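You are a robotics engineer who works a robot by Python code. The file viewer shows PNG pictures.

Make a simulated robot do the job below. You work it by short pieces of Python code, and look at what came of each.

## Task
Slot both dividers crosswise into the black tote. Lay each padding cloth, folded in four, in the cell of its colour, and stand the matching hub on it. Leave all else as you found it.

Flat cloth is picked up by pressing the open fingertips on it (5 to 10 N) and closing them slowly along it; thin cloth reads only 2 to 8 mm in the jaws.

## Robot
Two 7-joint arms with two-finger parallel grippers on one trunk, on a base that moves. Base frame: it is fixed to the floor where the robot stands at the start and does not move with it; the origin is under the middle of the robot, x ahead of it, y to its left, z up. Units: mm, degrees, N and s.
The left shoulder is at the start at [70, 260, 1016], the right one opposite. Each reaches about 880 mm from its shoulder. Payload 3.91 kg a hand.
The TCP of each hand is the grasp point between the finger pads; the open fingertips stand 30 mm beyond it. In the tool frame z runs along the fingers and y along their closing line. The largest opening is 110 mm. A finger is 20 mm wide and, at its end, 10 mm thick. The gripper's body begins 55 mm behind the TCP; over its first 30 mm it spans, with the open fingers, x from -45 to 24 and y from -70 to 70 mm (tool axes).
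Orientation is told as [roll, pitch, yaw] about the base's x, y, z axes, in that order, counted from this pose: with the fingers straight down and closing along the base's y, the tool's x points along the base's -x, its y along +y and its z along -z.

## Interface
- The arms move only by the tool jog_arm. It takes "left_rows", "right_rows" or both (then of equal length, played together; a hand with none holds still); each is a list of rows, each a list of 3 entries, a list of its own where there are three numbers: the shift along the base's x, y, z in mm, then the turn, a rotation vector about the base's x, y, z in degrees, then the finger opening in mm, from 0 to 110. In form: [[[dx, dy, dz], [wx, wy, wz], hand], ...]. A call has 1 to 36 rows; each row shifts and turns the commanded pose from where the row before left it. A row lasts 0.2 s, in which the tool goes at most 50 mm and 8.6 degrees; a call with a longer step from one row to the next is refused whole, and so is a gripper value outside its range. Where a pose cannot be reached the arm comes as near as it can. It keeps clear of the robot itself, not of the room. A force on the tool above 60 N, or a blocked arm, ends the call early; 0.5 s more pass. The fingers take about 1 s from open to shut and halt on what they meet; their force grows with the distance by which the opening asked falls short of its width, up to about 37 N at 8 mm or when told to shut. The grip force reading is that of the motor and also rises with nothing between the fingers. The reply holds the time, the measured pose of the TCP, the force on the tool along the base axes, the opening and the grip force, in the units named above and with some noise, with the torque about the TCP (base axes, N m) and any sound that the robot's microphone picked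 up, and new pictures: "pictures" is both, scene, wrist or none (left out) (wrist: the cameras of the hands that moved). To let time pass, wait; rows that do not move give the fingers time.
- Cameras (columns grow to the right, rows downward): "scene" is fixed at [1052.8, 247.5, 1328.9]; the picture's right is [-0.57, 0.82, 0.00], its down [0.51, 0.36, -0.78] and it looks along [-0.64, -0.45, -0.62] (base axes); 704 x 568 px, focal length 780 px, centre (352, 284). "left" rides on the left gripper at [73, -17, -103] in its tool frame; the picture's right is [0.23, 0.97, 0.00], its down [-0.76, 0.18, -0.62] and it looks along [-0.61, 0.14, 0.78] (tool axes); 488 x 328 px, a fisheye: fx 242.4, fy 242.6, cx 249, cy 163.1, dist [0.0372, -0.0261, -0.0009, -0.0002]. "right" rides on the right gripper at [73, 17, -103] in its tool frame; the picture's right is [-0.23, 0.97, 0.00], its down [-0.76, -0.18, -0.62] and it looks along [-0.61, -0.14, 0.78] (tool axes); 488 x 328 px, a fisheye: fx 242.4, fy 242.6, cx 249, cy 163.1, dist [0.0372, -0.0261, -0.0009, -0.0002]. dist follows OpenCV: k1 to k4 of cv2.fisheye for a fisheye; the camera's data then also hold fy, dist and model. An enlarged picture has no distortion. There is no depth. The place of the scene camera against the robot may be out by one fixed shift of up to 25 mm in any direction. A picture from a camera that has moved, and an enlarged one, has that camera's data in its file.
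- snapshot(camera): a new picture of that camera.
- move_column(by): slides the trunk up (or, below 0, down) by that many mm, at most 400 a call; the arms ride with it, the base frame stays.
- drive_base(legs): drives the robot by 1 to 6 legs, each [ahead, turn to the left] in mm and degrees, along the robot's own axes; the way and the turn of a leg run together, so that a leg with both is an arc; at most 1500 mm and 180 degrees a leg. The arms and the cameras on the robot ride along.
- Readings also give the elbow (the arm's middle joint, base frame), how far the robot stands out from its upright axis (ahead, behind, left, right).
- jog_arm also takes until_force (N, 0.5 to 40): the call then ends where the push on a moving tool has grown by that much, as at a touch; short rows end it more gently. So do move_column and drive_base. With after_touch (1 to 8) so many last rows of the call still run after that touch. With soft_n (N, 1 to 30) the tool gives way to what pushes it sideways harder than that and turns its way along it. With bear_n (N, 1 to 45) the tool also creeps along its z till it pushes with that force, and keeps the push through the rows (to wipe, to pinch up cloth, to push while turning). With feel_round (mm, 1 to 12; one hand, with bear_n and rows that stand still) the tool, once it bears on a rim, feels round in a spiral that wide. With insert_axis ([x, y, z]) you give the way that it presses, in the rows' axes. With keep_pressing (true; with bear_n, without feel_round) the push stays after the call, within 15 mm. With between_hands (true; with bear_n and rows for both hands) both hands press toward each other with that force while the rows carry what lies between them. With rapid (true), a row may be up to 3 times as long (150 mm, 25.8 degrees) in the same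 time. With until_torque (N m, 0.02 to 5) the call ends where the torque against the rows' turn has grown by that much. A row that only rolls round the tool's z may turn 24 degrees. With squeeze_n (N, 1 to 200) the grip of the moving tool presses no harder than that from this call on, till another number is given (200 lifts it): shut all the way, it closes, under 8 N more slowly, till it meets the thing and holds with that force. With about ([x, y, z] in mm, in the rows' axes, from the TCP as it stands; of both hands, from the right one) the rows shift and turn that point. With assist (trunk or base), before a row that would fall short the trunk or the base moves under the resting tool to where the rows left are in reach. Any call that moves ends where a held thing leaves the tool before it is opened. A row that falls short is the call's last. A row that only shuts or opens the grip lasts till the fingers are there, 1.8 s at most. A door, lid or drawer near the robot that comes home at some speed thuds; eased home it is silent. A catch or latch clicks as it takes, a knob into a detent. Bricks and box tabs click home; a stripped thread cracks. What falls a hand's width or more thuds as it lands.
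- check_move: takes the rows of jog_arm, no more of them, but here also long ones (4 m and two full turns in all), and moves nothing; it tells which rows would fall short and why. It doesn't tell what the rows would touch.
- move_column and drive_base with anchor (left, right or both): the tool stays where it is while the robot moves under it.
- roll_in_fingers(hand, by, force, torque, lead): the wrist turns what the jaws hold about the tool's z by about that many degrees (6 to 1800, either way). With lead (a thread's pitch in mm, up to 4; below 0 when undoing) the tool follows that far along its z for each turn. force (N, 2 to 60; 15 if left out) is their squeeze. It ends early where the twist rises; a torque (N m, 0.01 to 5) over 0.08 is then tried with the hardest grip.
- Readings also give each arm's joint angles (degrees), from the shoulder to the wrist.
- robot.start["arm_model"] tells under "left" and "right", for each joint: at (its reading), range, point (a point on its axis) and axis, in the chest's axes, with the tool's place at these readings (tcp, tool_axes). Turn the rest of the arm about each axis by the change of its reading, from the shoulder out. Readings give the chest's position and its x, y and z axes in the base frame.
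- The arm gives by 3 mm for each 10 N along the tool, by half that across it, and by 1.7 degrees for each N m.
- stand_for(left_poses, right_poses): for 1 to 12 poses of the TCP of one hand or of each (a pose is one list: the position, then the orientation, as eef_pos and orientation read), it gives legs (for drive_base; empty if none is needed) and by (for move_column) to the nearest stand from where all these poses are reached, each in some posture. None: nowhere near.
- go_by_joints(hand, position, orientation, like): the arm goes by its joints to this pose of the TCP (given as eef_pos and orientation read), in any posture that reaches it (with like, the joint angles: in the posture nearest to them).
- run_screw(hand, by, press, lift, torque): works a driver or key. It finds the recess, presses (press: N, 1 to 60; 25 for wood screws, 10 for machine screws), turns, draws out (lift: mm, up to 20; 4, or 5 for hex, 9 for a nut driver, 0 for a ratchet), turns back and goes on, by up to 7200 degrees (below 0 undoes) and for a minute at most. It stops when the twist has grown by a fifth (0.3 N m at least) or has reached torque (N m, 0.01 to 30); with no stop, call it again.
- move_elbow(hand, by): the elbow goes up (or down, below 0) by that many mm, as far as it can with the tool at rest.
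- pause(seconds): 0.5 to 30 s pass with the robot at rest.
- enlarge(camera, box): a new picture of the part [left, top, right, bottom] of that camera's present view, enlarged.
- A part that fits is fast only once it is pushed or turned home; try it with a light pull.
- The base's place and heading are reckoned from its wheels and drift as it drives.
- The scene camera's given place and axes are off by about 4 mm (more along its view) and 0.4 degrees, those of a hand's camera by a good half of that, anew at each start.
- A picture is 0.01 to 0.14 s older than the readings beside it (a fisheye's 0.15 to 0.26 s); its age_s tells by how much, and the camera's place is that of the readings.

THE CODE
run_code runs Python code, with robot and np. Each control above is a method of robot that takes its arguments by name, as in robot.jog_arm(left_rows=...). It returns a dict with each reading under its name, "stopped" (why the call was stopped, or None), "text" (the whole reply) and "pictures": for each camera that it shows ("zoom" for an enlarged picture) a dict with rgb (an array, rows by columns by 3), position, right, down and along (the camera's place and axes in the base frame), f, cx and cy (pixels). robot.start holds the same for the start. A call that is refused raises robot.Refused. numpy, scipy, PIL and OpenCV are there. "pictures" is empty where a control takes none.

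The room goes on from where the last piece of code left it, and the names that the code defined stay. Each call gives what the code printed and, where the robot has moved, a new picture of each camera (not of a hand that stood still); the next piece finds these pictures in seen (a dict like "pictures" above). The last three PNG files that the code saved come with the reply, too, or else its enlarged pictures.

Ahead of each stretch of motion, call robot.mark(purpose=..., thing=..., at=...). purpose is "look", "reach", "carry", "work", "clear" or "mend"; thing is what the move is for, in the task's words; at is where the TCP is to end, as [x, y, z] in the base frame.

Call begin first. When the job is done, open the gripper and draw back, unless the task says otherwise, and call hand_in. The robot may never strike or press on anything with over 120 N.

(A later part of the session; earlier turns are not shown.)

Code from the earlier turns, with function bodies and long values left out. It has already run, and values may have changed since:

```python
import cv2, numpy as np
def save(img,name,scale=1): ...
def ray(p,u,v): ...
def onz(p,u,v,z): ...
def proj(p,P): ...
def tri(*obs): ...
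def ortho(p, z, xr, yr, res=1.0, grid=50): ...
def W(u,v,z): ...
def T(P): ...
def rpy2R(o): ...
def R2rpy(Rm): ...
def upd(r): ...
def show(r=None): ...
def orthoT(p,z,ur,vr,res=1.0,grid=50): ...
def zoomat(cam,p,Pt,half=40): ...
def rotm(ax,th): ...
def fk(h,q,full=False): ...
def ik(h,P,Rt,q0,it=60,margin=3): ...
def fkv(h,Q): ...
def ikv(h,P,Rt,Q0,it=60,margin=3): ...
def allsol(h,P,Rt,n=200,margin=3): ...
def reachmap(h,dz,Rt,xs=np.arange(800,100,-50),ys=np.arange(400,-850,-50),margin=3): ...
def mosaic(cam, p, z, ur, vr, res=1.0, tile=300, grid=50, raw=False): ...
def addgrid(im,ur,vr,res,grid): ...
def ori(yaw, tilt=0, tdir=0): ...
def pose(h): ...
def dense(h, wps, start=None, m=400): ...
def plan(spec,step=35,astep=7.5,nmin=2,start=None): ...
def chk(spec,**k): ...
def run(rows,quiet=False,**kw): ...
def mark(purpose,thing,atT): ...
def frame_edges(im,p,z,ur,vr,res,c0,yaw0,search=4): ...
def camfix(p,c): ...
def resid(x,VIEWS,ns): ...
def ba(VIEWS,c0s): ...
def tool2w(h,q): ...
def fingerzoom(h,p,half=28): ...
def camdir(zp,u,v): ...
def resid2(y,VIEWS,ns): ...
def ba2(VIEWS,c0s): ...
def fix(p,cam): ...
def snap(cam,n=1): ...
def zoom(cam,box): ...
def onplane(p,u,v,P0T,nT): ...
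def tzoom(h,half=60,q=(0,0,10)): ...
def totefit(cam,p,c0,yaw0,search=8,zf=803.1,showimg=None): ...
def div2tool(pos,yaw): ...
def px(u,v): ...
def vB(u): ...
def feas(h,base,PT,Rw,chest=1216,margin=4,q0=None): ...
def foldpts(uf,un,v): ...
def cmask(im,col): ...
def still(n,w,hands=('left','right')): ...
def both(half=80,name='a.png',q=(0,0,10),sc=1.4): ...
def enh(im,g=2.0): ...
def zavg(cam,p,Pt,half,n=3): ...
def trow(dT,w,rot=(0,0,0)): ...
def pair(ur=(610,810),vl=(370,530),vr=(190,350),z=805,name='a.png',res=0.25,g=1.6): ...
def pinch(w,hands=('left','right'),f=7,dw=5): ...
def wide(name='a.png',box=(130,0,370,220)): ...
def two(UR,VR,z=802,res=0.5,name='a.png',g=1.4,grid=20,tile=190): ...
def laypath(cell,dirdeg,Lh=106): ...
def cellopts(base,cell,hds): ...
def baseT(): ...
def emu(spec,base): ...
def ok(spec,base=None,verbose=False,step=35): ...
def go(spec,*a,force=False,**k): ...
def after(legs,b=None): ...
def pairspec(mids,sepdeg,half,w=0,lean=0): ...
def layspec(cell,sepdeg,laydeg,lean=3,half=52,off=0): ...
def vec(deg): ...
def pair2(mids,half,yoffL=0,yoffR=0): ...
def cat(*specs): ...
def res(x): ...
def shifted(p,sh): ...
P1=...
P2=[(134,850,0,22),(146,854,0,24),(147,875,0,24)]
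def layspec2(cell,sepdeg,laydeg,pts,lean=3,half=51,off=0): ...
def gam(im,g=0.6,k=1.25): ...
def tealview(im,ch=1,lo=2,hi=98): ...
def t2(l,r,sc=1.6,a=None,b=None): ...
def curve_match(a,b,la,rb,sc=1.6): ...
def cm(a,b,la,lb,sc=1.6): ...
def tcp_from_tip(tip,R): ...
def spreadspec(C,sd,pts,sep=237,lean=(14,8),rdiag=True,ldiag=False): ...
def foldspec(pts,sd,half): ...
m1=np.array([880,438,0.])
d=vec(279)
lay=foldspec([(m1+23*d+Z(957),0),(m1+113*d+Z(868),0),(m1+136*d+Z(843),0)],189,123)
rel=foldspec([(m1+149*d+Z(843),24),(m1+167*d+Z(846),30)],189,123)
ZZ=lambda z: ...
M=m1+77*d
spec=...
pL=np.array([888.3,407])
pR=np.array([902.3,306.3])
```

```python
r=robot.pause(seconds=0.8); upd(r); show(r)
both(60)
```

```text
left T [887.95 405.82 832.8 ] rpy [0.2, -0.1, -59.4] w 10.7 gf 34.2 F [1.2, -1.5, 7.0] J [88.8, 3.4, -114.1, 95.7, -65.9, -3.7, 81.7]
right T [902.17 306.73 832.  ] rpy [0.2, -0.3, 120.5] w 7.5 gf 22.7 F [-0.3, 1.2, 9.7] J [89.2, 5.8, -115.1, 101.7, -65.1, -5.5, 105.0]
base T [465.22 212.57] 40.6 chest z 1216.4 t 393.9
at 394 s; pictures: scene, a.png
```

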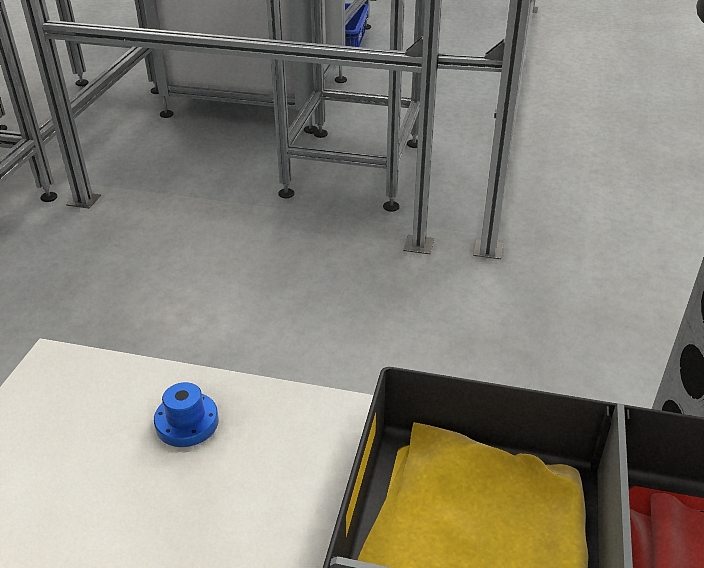

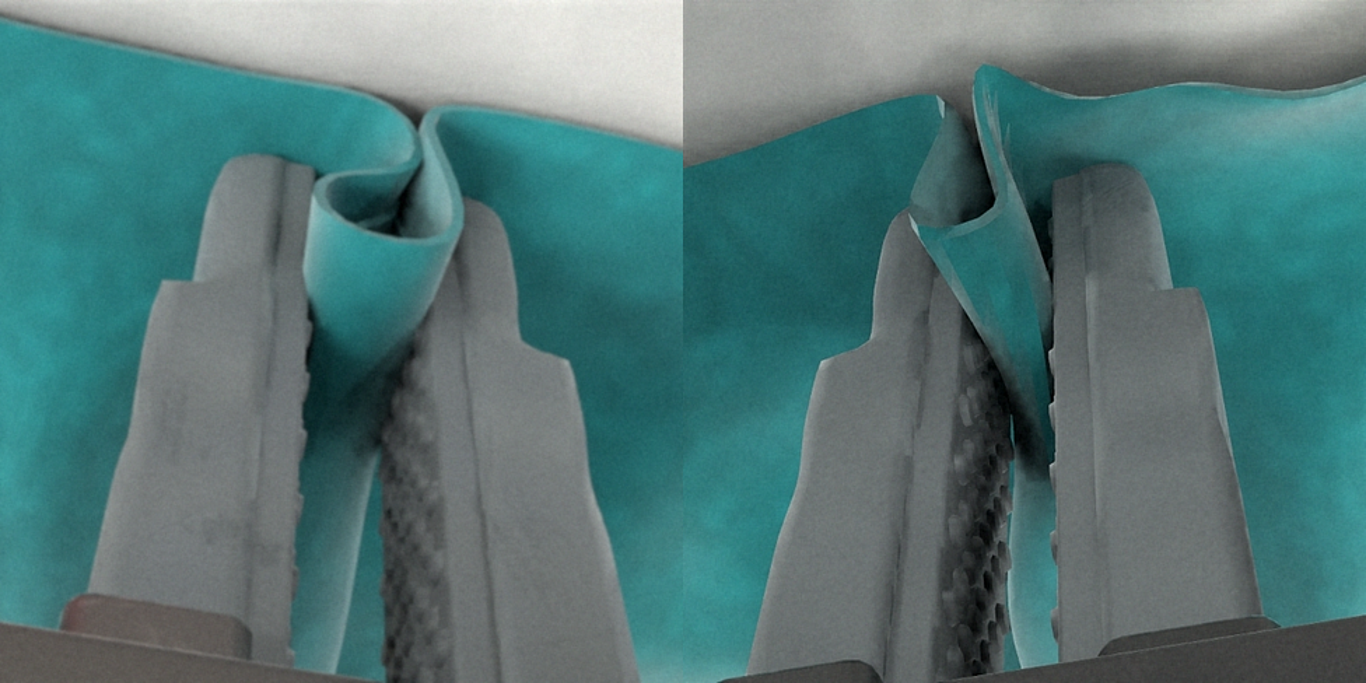

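```python
print(r['text'][:1500])
r=run(still(0,[0,0,0]))
print(r['text'][:600])
```

```text
time_s: 393.9
left_eef_pos: [676.2, 704.2, 832.8]
left_orientation: [0.2, -0.1, -59.4]
left_wrist_force: [1.2, -1.5, 7.0]
left_mean force: [1.16, -1.53, 7.06]
left_ft_torque: [0.06, 0.07, 0.0]
left_width: 10.7
left_finger_force: 34.2
left_joint angles: [88.8, 3.4, -114.1, 95.7, -65.9, -3.7, 81.7]
left_elbow: [527.0, 857.0, 1196.0]
right_eef_pos: [725.9, 617.3, 832.0]
right_orientation: [0.2, -0.3, 120.5]
right_wrist_force: [-0.3, 1.2, 9.7]
right_mean force: [-0.28, 1.42, 9.94]
right_ft_torque: [-0.03, 0.02, 0.02]
right_width: 7.5
right_finger_force: 22.7
right_joint angles: [89.2, 5.8, -115.1, 101.7, -65.1, -5.5, 105.0]
right_elbow: [869.0, 460.0, 1198.0]
trunk travel left (down, up): [-726.0, 214.0]
robot x, y, heading: [354.3, 368.9, 40.6]
stands out: [520.0, 280.0, 330.0, 340.0]
chest position: [352.0, 370.6, 1216.4]
chest axes: [[0.7571, 0.6533, 0.001], [-0.6533, 0.7571, 0.0], [-0.0008, -0.0007, 1.0]]
left T [887.95 405.82 832.8 ] rpy [0.2, -0.1, -59.4] w 10.7 gf 33.8 F [1.2, -1.5, 6.9] J [88.8, 3.4, -114.1, 95.7, -65.9, -3.7, 81.7]
right T [902.17 306.73 832.  ] rpy [0.2, -0.3, 120.5] w 7.5 gf 23.2 F [-0.3, 1.4, 10.0] J [89.2, 5.8, -115.1, 101.7, -65.1, -5.5, 105.0]
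base T [465.22 212.57] 40.6 chest z 1216.4 t 394.6
time_s: 394.6
left_eef_pos: [676.2, 704.2, 832.8]
left_orientation: [0.2, -0.1, -59.4]
left_wrist_force: [1.2, -1.5, 6.9]
left_mean force: [1.16, -1.46, 7.08]
left_ft_torque: [0.05, 0.06, 0.0]
left_width: 10.7
left_finger_force: 33.8
left_joint angles: [88.8, 3.4, -114.1, 95.7, -65.9, -3.7, 81.7]
left_elbow: [527.0, 857.0, 1196.0]
right_eef_pos: [725.9, 617.3, 832.0]
right_orientation: [0.2, -0.3, 120.5]
right_wrist_force: [-0.3, 1.4, 10.0]
right_mean force: [-0.32, 1.42, 9.93]
right_ft_torque: [-0.05, 0.03, 0.02]
right_width: 7.5
right_finger_force: 23.2
right_joint angles: [89.2, 5.8, -115.1
at 395 s; pictures: scene
```

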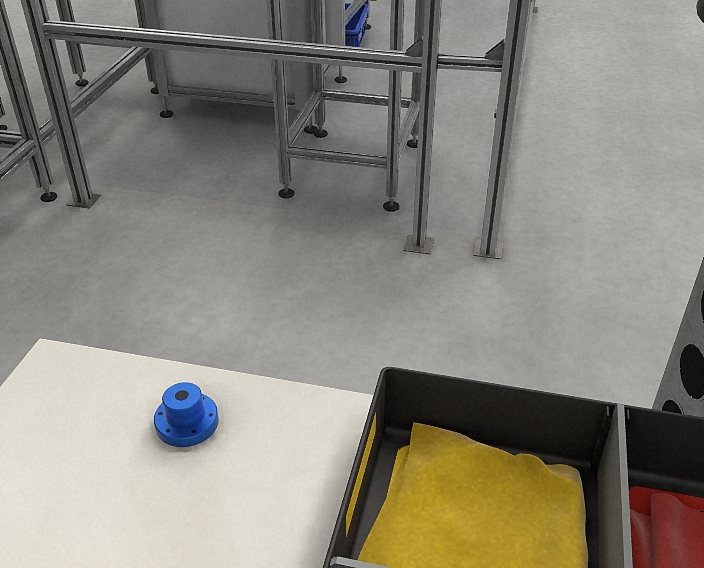

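```python
mid=(pose('left')[0]+pose('right')[0])/2; half=np.linalg.norm(pose('left')[0]-pose('right')[0])/2; print(mid,half)
mark('carry','teal cloth to the teal cell',[mid[0],mid[1],1050])
go(pairspec([(mid[0],mid[1],895)],98.5,half),step=16)
robot.pause(seconds=0.6)
za=zoom('left',(110,0,390,220)); zb=zoom('right',(110,0,390,220)); save(np.hstack([tealview(za['rgb']),tealview(zb['rgb'])]),'a.png',1.5)
```

```text
[895.06 356.28 832.4 ] 50.05581884256814
left T [887.35 405.95 891.7 ] rpy [0.1, 0.0, -59.9] w 4.2 gf 37.1 F [1.1, -2.9, 0.1] J [94.7, 4.7, -109.6, 100.9, -70.3, 0.9, 84.9]
right T [903.  306.4 892.5] rpy [0.2, 0.1, 120.5] w 4.4 gf 10.7 F [-1.6, 2.7, -0.3] J [95.4, 7.0, -110.4, 106.9, -69.6, -0.3, 109.1]
base T [465.22 212.57] 40.6 chest z 1216.3 t 396.3
at 397 s; pictures: scene, right, left, a.png
```

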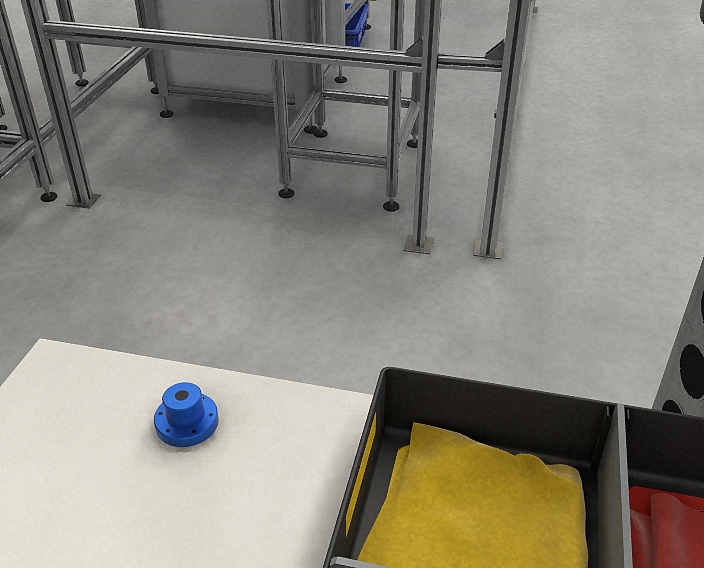

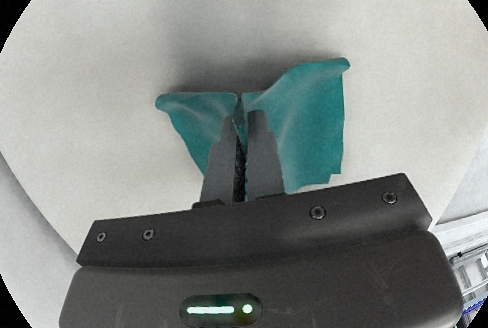

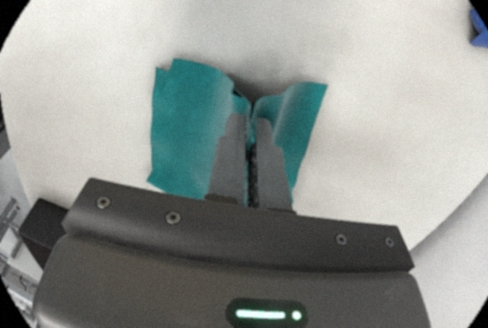

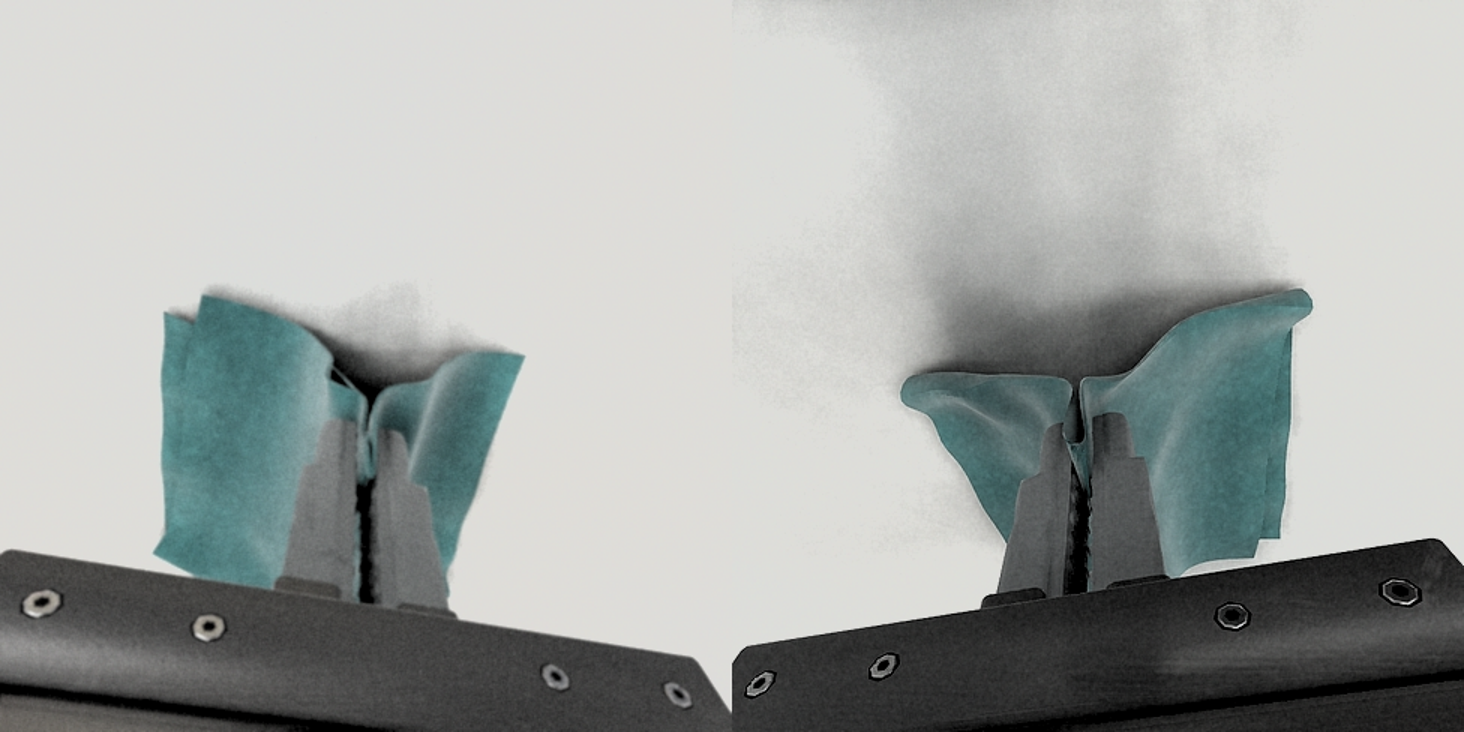

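```python
b0=baseT(); tgt=np.array([b0[0],b0[1],-21.]); ct=np.array([908.3,49.6])
for ly in (0,180):
    print(ly,ok(cat(layspec2(ct,90,ly,[(91,1050,0,0)]+P1,half=49.5),layspec2(ct,90,ly,P2,half=49.5)),base=tgt,verbose=True))
up=pairspec([(mid[0],mid[1],965)],98.5,half)
pre=emu(pairspec([(ct[0],ct[1],1050)],90,49.5,lean=3),tgt)
print(ok(cat(up,pre),verbose=True))
```

```text
0 True
180 True
True
at 397 s; pictures: scene
```

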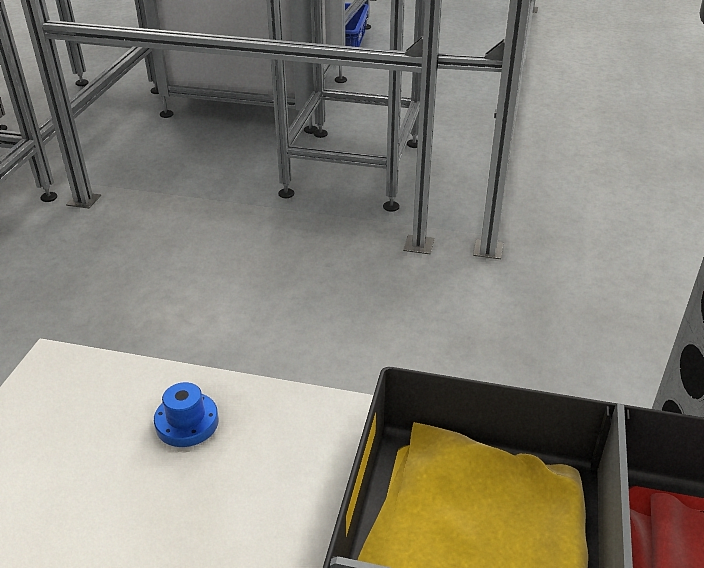

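```python
mark('carry','teal cloth to the teal cell',[ct[0],ct[1],1050])
go(cat(up,pre),step=22)
r=robot.drive_base(legs=[[0,float(tgt[2]-b0[2])]]); upd(r); show(r); print(r['stopped'])
robot.pause(seconds=0.8)
pl=snap('left');pr=snap('right')
ta,_=totefit('left',pl,(814,-44),0,search=8)
tb,_=totefit('right',pr,(814,-44),0,search=8)
za=zoom('left',(160,0,340,180)); zb=zoom('right',(150,0,330,180))
save(np.hstack([gam(za['rgb']),gam(zb['rgb'])]),'a.png',1.6)
```

```text
left T [ 876.9   412.13 1050.1 ] rpy [0.0, -2.9, -28.7] w 4.2 gf 37.4 F [2.3, -1.3, -0.4] J [114.1, 10.0, -102.6, 110.6, -71.2, 17.8, 122.2]
right T [ 942.04  333.54 1049.4 ] rpy [-0.2, -2.6, 151.4] w 4.2 gf 9.6 F [-1.9, 0.9, -0.2] J [115.3, 7.6, -108.0, 100.7, -68.3, 22.6, 73.2]
base T [465.22 212.57] 40.6 chest z 1216.0 t 399.0
left T [ 906.3    96.87 1049.6 ] rpy [-0.1, -3.0, -69.0] w 4.2 gf 36.6 F [0.6, -2.3, 0.1] J [114.0, 10.1, -102.6, 110.7, -71.2, 17.7, 122.4]
right T [ 903.86   -5.2  1049.3 ] rpy [-0.2, -2.7, 110.7] w 4.2 gf 9.5 F [-0.9, 2.4, 0.1] J [115.2, 7.7, -107.9, 100.7, -68.3, 22.5, 73.3]
base T [464.06 215.07] 0.1 chest z 1216.0 t 402.1
None
left tote [814.53 -44.74   0.18] n 72 med 0.7744923384577831
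right tote [816.06 -42.34   0.38] n 92 med 0.29906915116062294
at 403 s; pictures: scene, right, left, a.png
```

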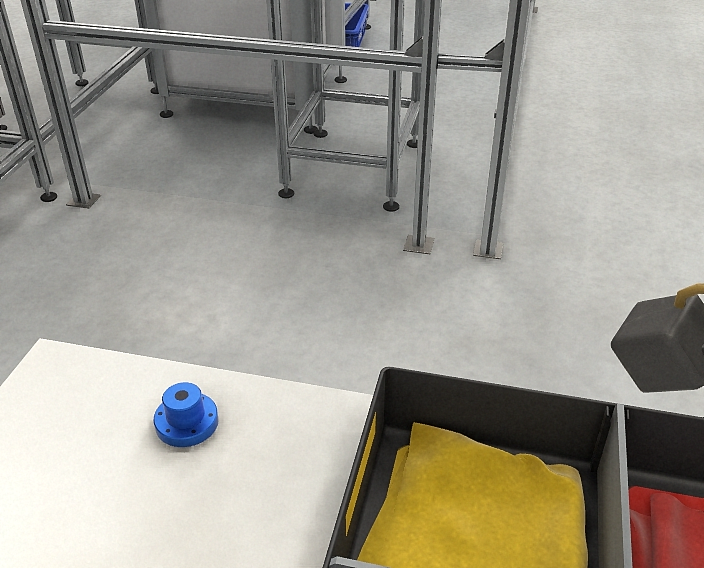

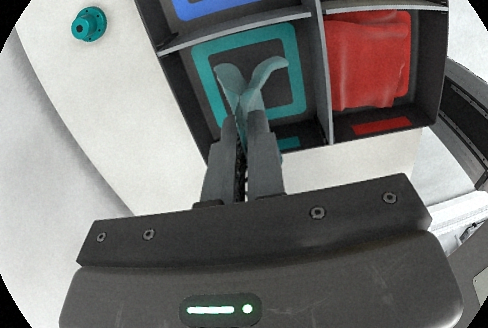

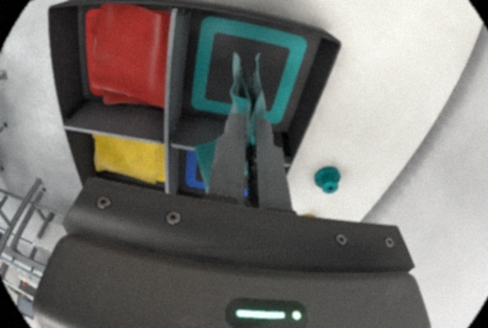

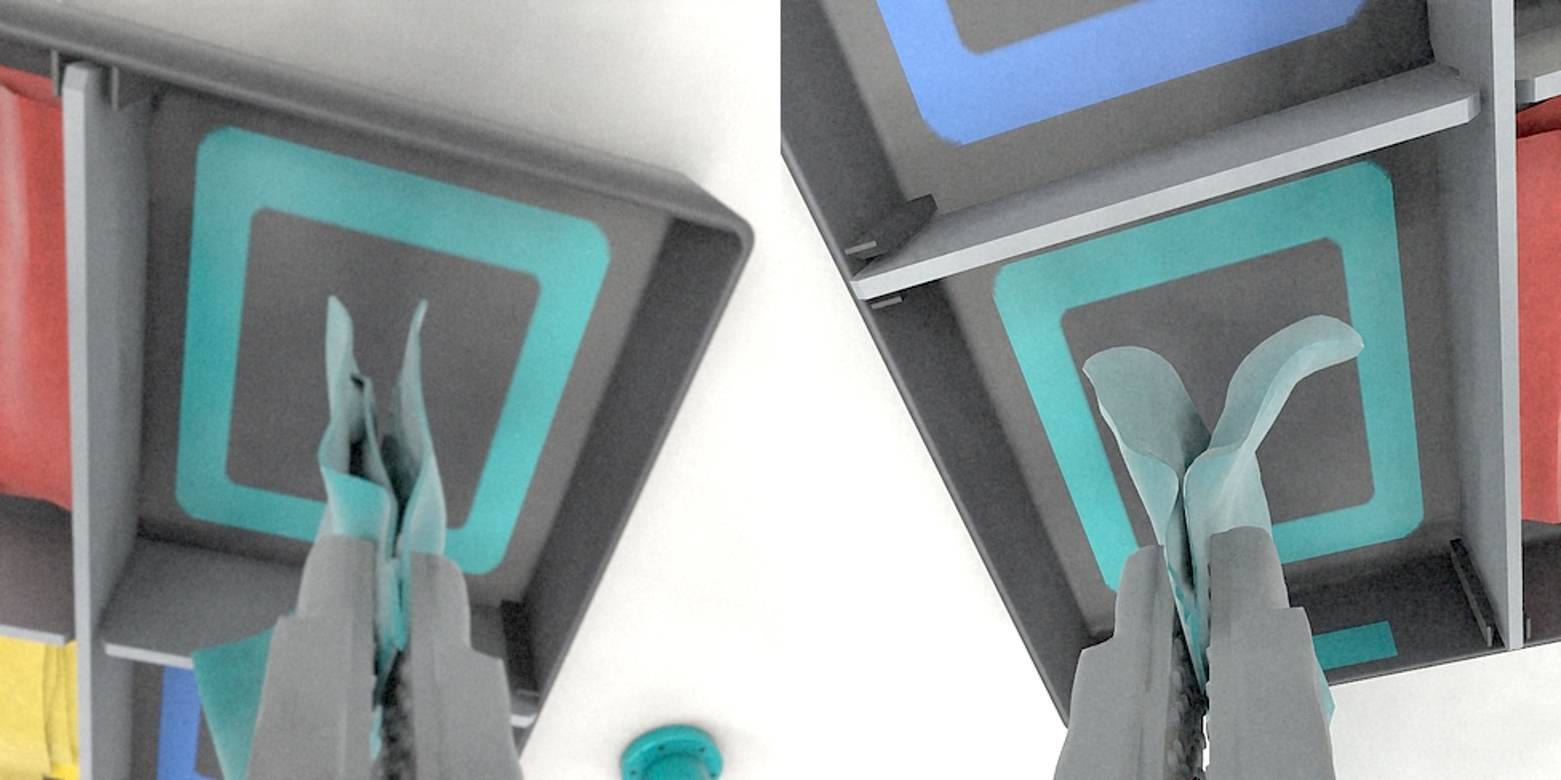

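```python
print(t2((193,652),(1362,347)))
for z in (915,925):
    print(z,[np.round(T(onz(za,x/1.6,y/1.6,z))) for x,y in ((333,296),(423,300))],[np.round(T(onz(zb,(x-781)/1.6,y/1.6,z))) for x,y in ((1085,368),(1125,347),(1362,347),(1320,316))])
```

```text
(array([862.9,  -3.7, 923.5]), [array([ 0.4, -0. ]), array([ 0.6, -0.1])])
915 [array([888., 113., 915.]), array([911., 117., 915.])] [array([936., -13., 915.]), array([924., -16., 915.]), array([862.,  -1., 915.]), array([872., -11., 915.])]
925 [array([888., 116., 925.]), array([910., 120., 925.])] [array([933., -16., 925.]), array([922., -19., 925.]), array([863.,  -4., 925.]), array([873., -14., 925.])]
at 403 s; pictures: none, as the robot has not moved
```

```python
ct=np.array([909.3,50.7])
Pt1=[(68,1012,0,0),(60,989,0,0),(36,962,6,0),(20,944,14,0),(35,937,15,0),(57,918,15,0),(87,886,10,0),(113,858,3,0),(122,848,0,0)]
Pt2=[(133,850,0,22),(145,854,0,24),(146,875,0,24)]
L1=layspec2(ct,90,0,Pt1,half=49.3,off=-4.7);L2=layspec2(ct,90,0,Pt2,half=49.3,off=-4.7);L3=layspec2(ct,90,0,[(146,990,0,40)],half=52,off=-4.7)
assert ok(cat(L1,L2,L3),verbose=True)
mark('carry','teal cloth into the teal cell',L1['right'][-1][0])
go(L1,step=14)
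robot.pause(seconds=0.5)
za=zoom('left',(110,0,390,220)); zb=zoom('right',(110,0,390,220)); save(np.hstack([gam(za['rgb']),gam(zb['rgb'])]),'a.png',1.5)
```

```text
left T [939.81  96.19 848.9 ] rpy [0.0, -3.0, -68.2] w 4.2 gf 36.6 F [0.4, -1.8, 4.3] J [93.2, 7.3, -117.8, 97.4, -59.6, -1.3, 110.9]
right T [939.68  -5.18 848.6 ] rpy [0.0, -3.0, 111.4] w 4.2 gf 9.7 F [-0.6, 1.5, 0.6] J [93.7, 0.8, -120.4, 83.4, -57.5, 8.4, 62.6]
base T [464.06 215.07] 0.1 chest z 1216.7 t 407.5
at 408 s; pictures: scene, right, left, a.png
```

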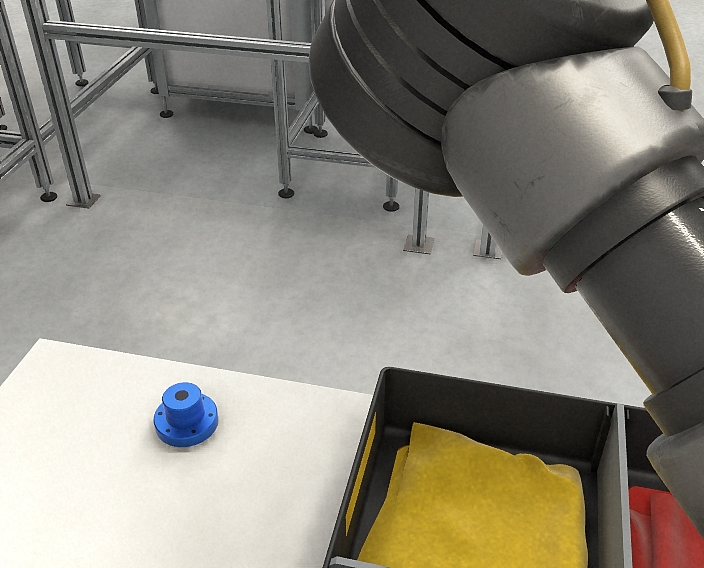

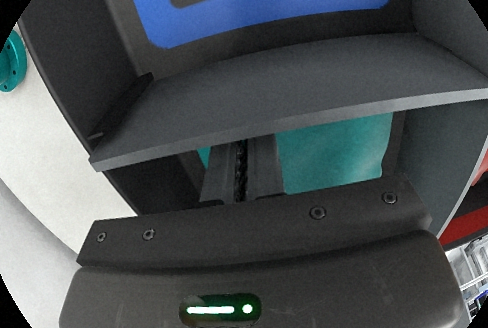

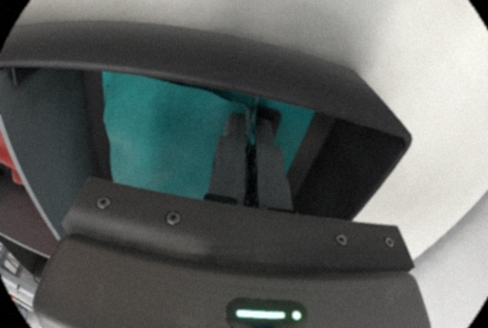

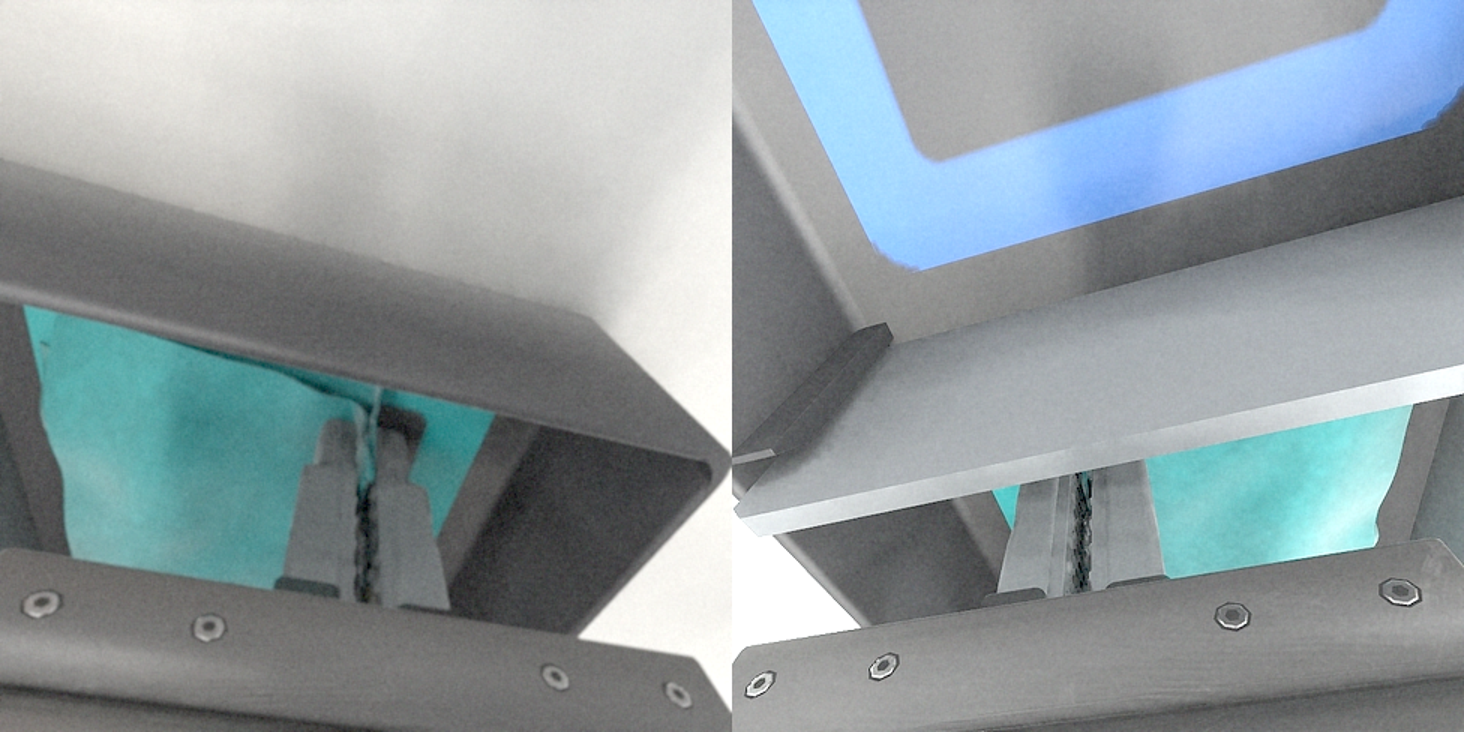

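```python
mark('clear','teal cloth',L3['right'][-1][0])
go(L2,step=6,quiet=True)
go(L3)
robot.pause(seconds=0.6)
two((800,1020),(-60,160),z=808,res=0.4,g=1.1)
```

```text
left T [963.19  99.3  990.8 ] rpy [0.2, -3.1, -68.6] w 40.3 gf 0.0 F [-0.1, -0.3, 0.5] J [108.4, 11.2, -110.5, 101.5, -67.1, 13.1, 111.4]
right T [964.09  -7.1  991.  ] rpy [-0.2, -3.1, 111.5] w 40.0 gf 0.1 F [-0.3, 0.2, 0.3] J [108.2, 1.3, -114.1, 83.6, -65.4, 22.0, 62.0]
base T [464.06 215.07] 0.1 chest z 1215.8 t 411.2
at 412 s; pictures: scene, right, left, a.png
```

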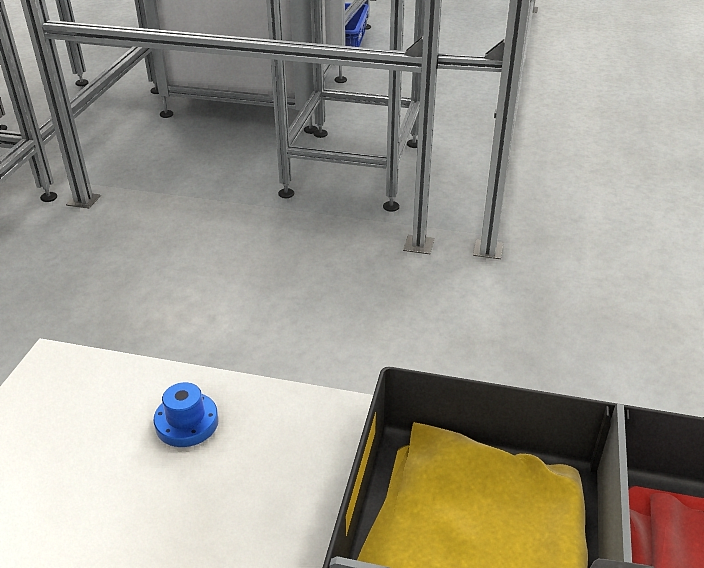

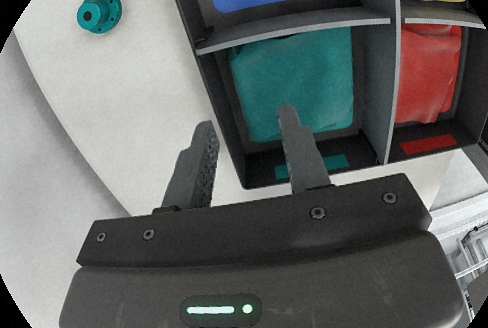

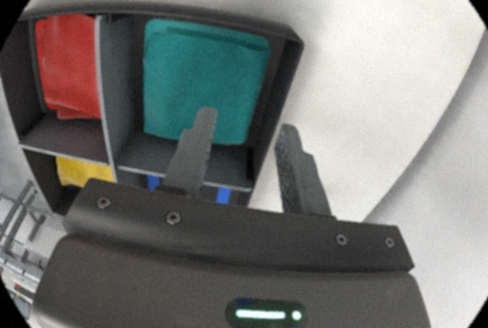

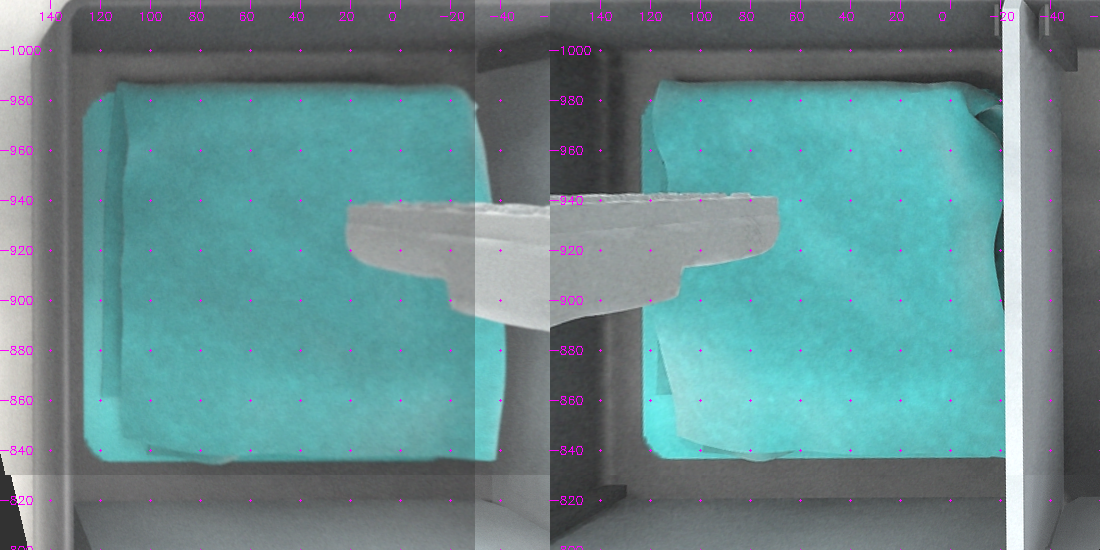

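```python
mark('reach','blue cloth',[1000,600,960])
r=robot.drive_base(legs=[[0,43]]); upd(r); show(r); print(r['stopped'])
robot.pause(seconds=0.7)
pl=snap('left');pr=snap('right')
za=zavg('left',pl,np.array([1080,665,815]),55,3); zb=zavg('right',pr,np.array([1080,665,815]),40,3)
save(np.hstack([tealview(za['rgb']),tealview(zb['rgb'])]),'a.png',1.6)
print(T(za['position']),T(zb['position']))
```

```text
left T [908.83 470.8  989.6 ] rpy [0.2, -2.9, -25.0] w 40.3 gf 0.0 F [0.5, -0.8, 0.3] J [108.2, 11.1, -110.5, 101.2, -67.3, 13.1, 111.8]
right T [981.94 393.02 990.1 ] rpy [-0.2, -3.2, 155.1] w 40.0 gf 0.0 F [-0.3, 0.0, 0.1] J [108.1, 1.4, -114.2, 83.6, -65.3, 21.9, 61.5]
base T [465.08 211.66] 43.3 chest z 1215.8 t 414.3
None
[ 839.86  519.54 1088.74] [1022.9   322.78 1089.48]
at 415 s; pictures: scene, right, left, a.png
```

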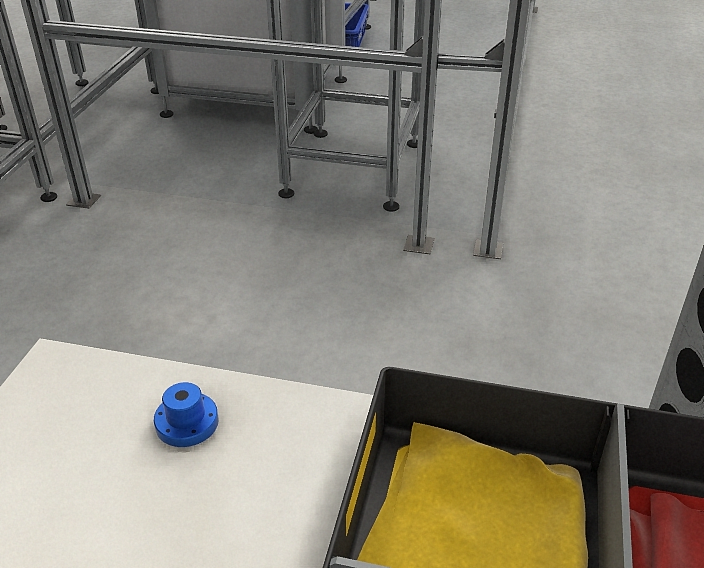

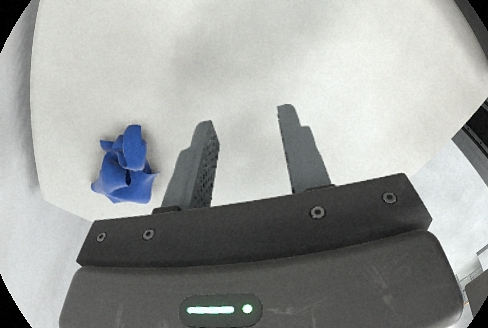

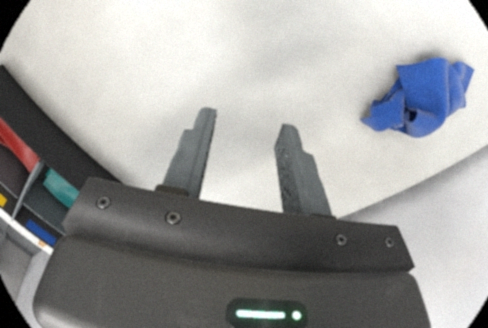

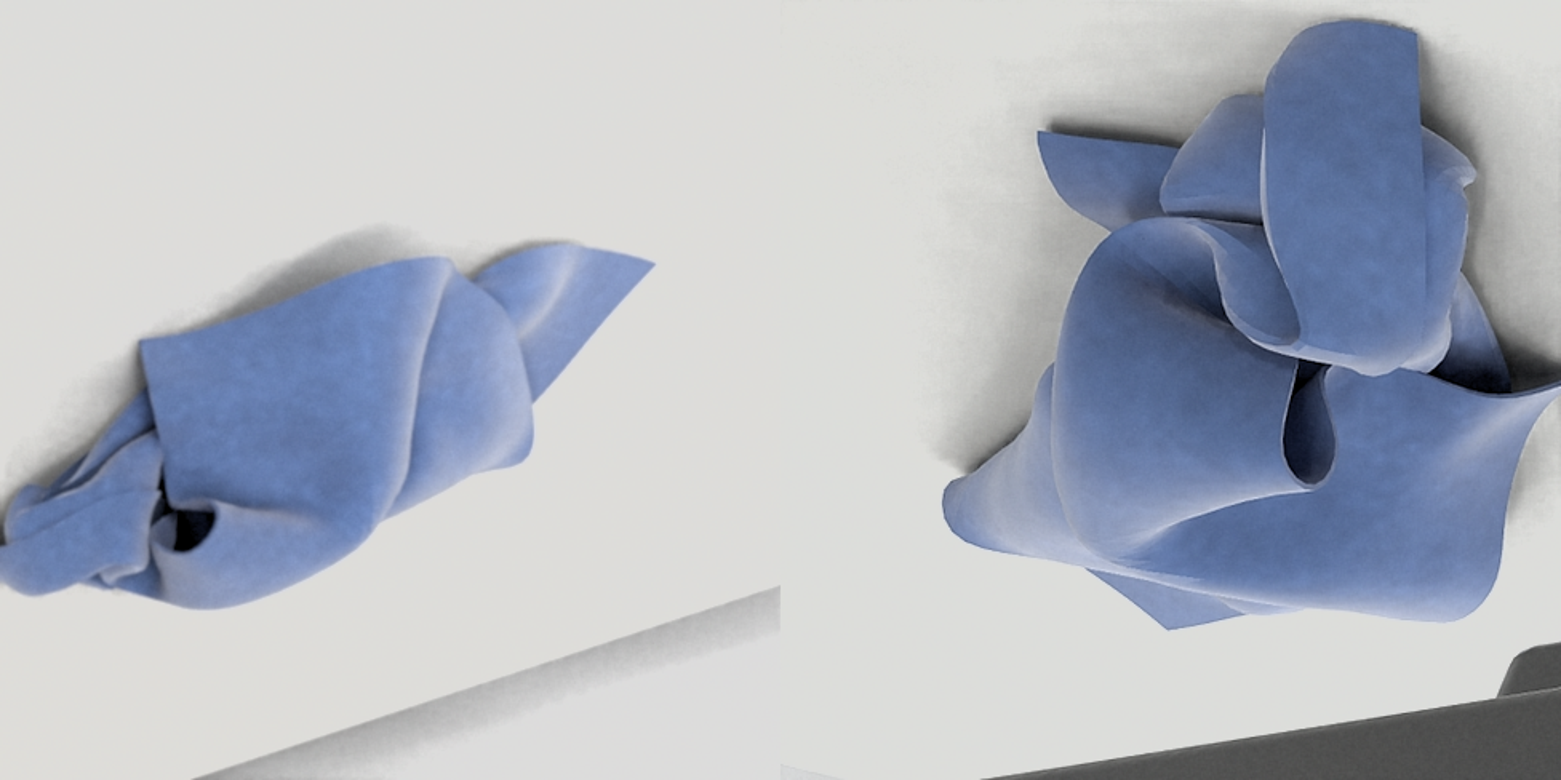

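```python
za=zavg('left',pl,np.array([1035,660,815]),36,3); zb=zavg('right',pr,np.array([1035,660,815]),28,3)
save(np.hstack([tealview(za['rgb']),tealview(zb['rgb'])]),'a.png',1.6)
```

```text
at 415 s; pictures: a.png
```

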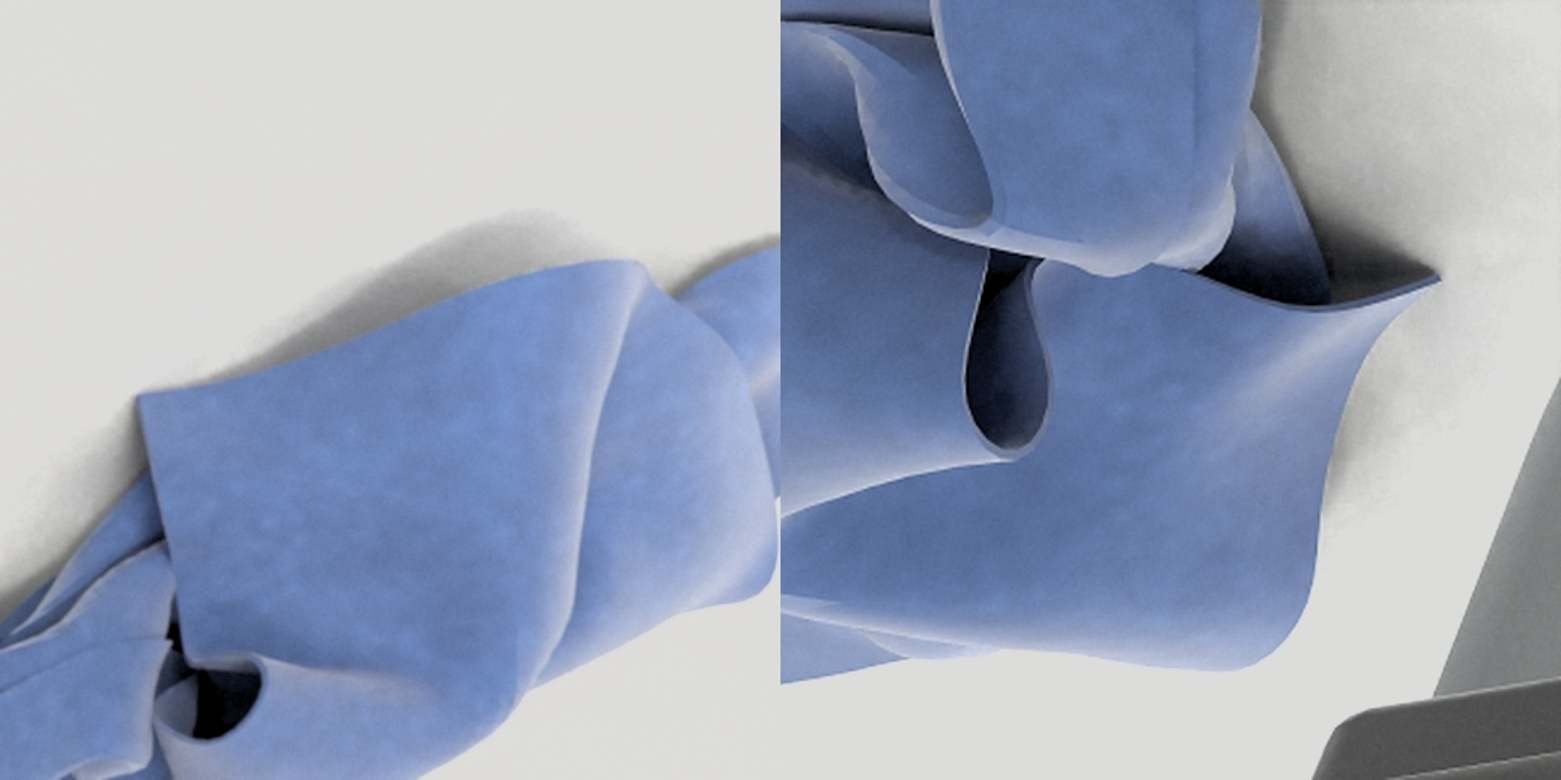

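```python
print('G',t2((140,395),(1440,277)))
curve_match(za,zb,[(150,450),(160,510),(175,590),(190,665)],[(1440,277),(1400,292),(1340,308),(1280,303),(1220,282),(1160,264),(1040,262)])
curve_match(za,zb,[(200,385),(260,370),(340,345),(420,312),(520,275),(620,260)],[(1440,277),(1400,315),(1360,365),(1335,430),(1320,520),(1308,605),(1280,650),(1230,670)])
print('lower'); curve_match(za,zb,[(148,470),(90,530),(50,590)],[(1330,300),(1315,230),(1285,160),(1250,110)])
for l,r in (((656,264),(1168,630)),): pass
```

```text
G (array([1011.4,  636.9,  800.6]), [array([-0.5, -0.3]), array([-0.7,  0.4])])
(150, 450) [1377.  298.] 0.1 [1018.2  632.5  812.2]
(160, 510) [1299.  305.] 0.1 [1027.3  628.8  821.5]
(175, 590) [1148.  264.] 0.2 [1046.6  627.8  824.6]
(190, 665) [1040.  262.] 3.4 [1058.2  623.   835.6]
(200, 385) [1390.  327.] 0.2 [1014.8  647.1  803.6]
(260, 370) [1355.  378.] 0.2 [1016.4  656.7  806.9]
(340, 345) [1330.  461.] 0.2 [1015.   667.   814.7]
(420, 312) [1317.  541.] 0.2 [1012.2  676.6  821.7]
(520, 275) [1294.  627.] 0.2 [1010.2  687.9  829.2]
(620, 260) [1230.  670.] 1.7 [1016.2  702.1  830.3]
lower
(148, 470) [1317.  237.] 0.1 [1028.9  635.4  802.8]
(90, 530) [1273.  143.] 0.7 [1038.9  623.2  799.8]
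(50, 590) [1279.  151.] 0.1 [1037.   606.8  816.9]
at 415 s; pictures: none, as the robot has not moved
```

```python
pG=np.array([1017,660.])
for tl in (0,5,10):
    R=ori(170,tl,350)
    spec={'left':[(np.array([950,580,980]),ori(240,tl/2,350),42),(np.r_[pG,900],R,42),(np.r_[pG,830],R,42)]}
    print(tl,ok(spec,verbose=True))
```

```text
0 True
5 True
10 True
at 415 s; pictures: scene
```

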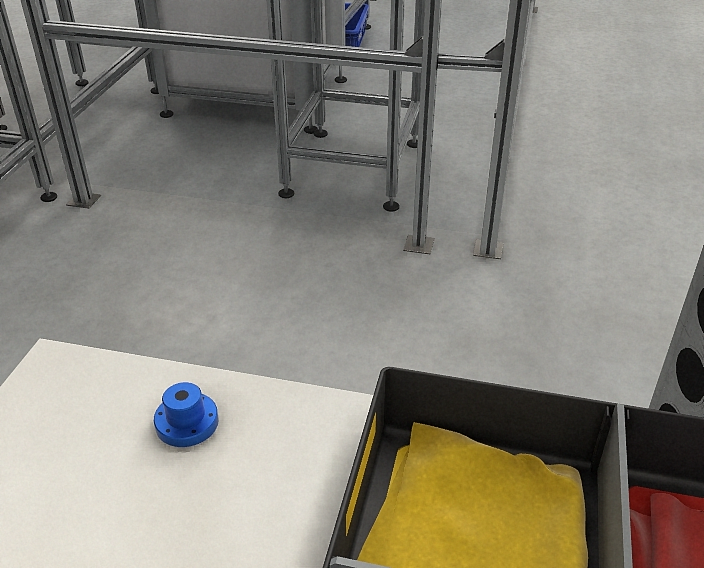

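```python
R=ori(170)
mark('reach','blue cloth: corner',np.r_[pG,832])
go({'left':[(np.array([955,580,975]),ori(240),42),(np.r_[pG,895],R,42),(np.r_[pG,838],R,42)]},step=30)
robot.pause(seconds=0.6)
pl=snap('left');pr=snap('right')
za=zavg('left',pl,np.array([1020,660,805]),70,2); zb=zavg('right',pr,np.array([1020,660,812]),20,3)
save(np.hstack([tealview(za['rgb']),tealview(zb['rgb'])]),'a.png',1.6)
```

```text
left T [1016.71  660.4   837.9 ] rpy [0.1, 0.0, -168.4] w 40.3 gf 0.1 F [0.2, -0.3, 0.5] J [87.9, 4.0, -130.1, 39.0, -60.3, 28.7, -78.1]
right T [981.68 393.45 990.1 ] rpy [-0.2, -3.2, 155.1] w 40.0 gf 0.1 F [0.1, 0.4, 0.1] J [108.1, 1.4, -114.2, 83.6, -65.3, 21.9, 61.6]
base T [465.08 211.66] 43.3 chest z 1216.0 t 419.8
at 420 s; pictures: scene, left, a.png
```

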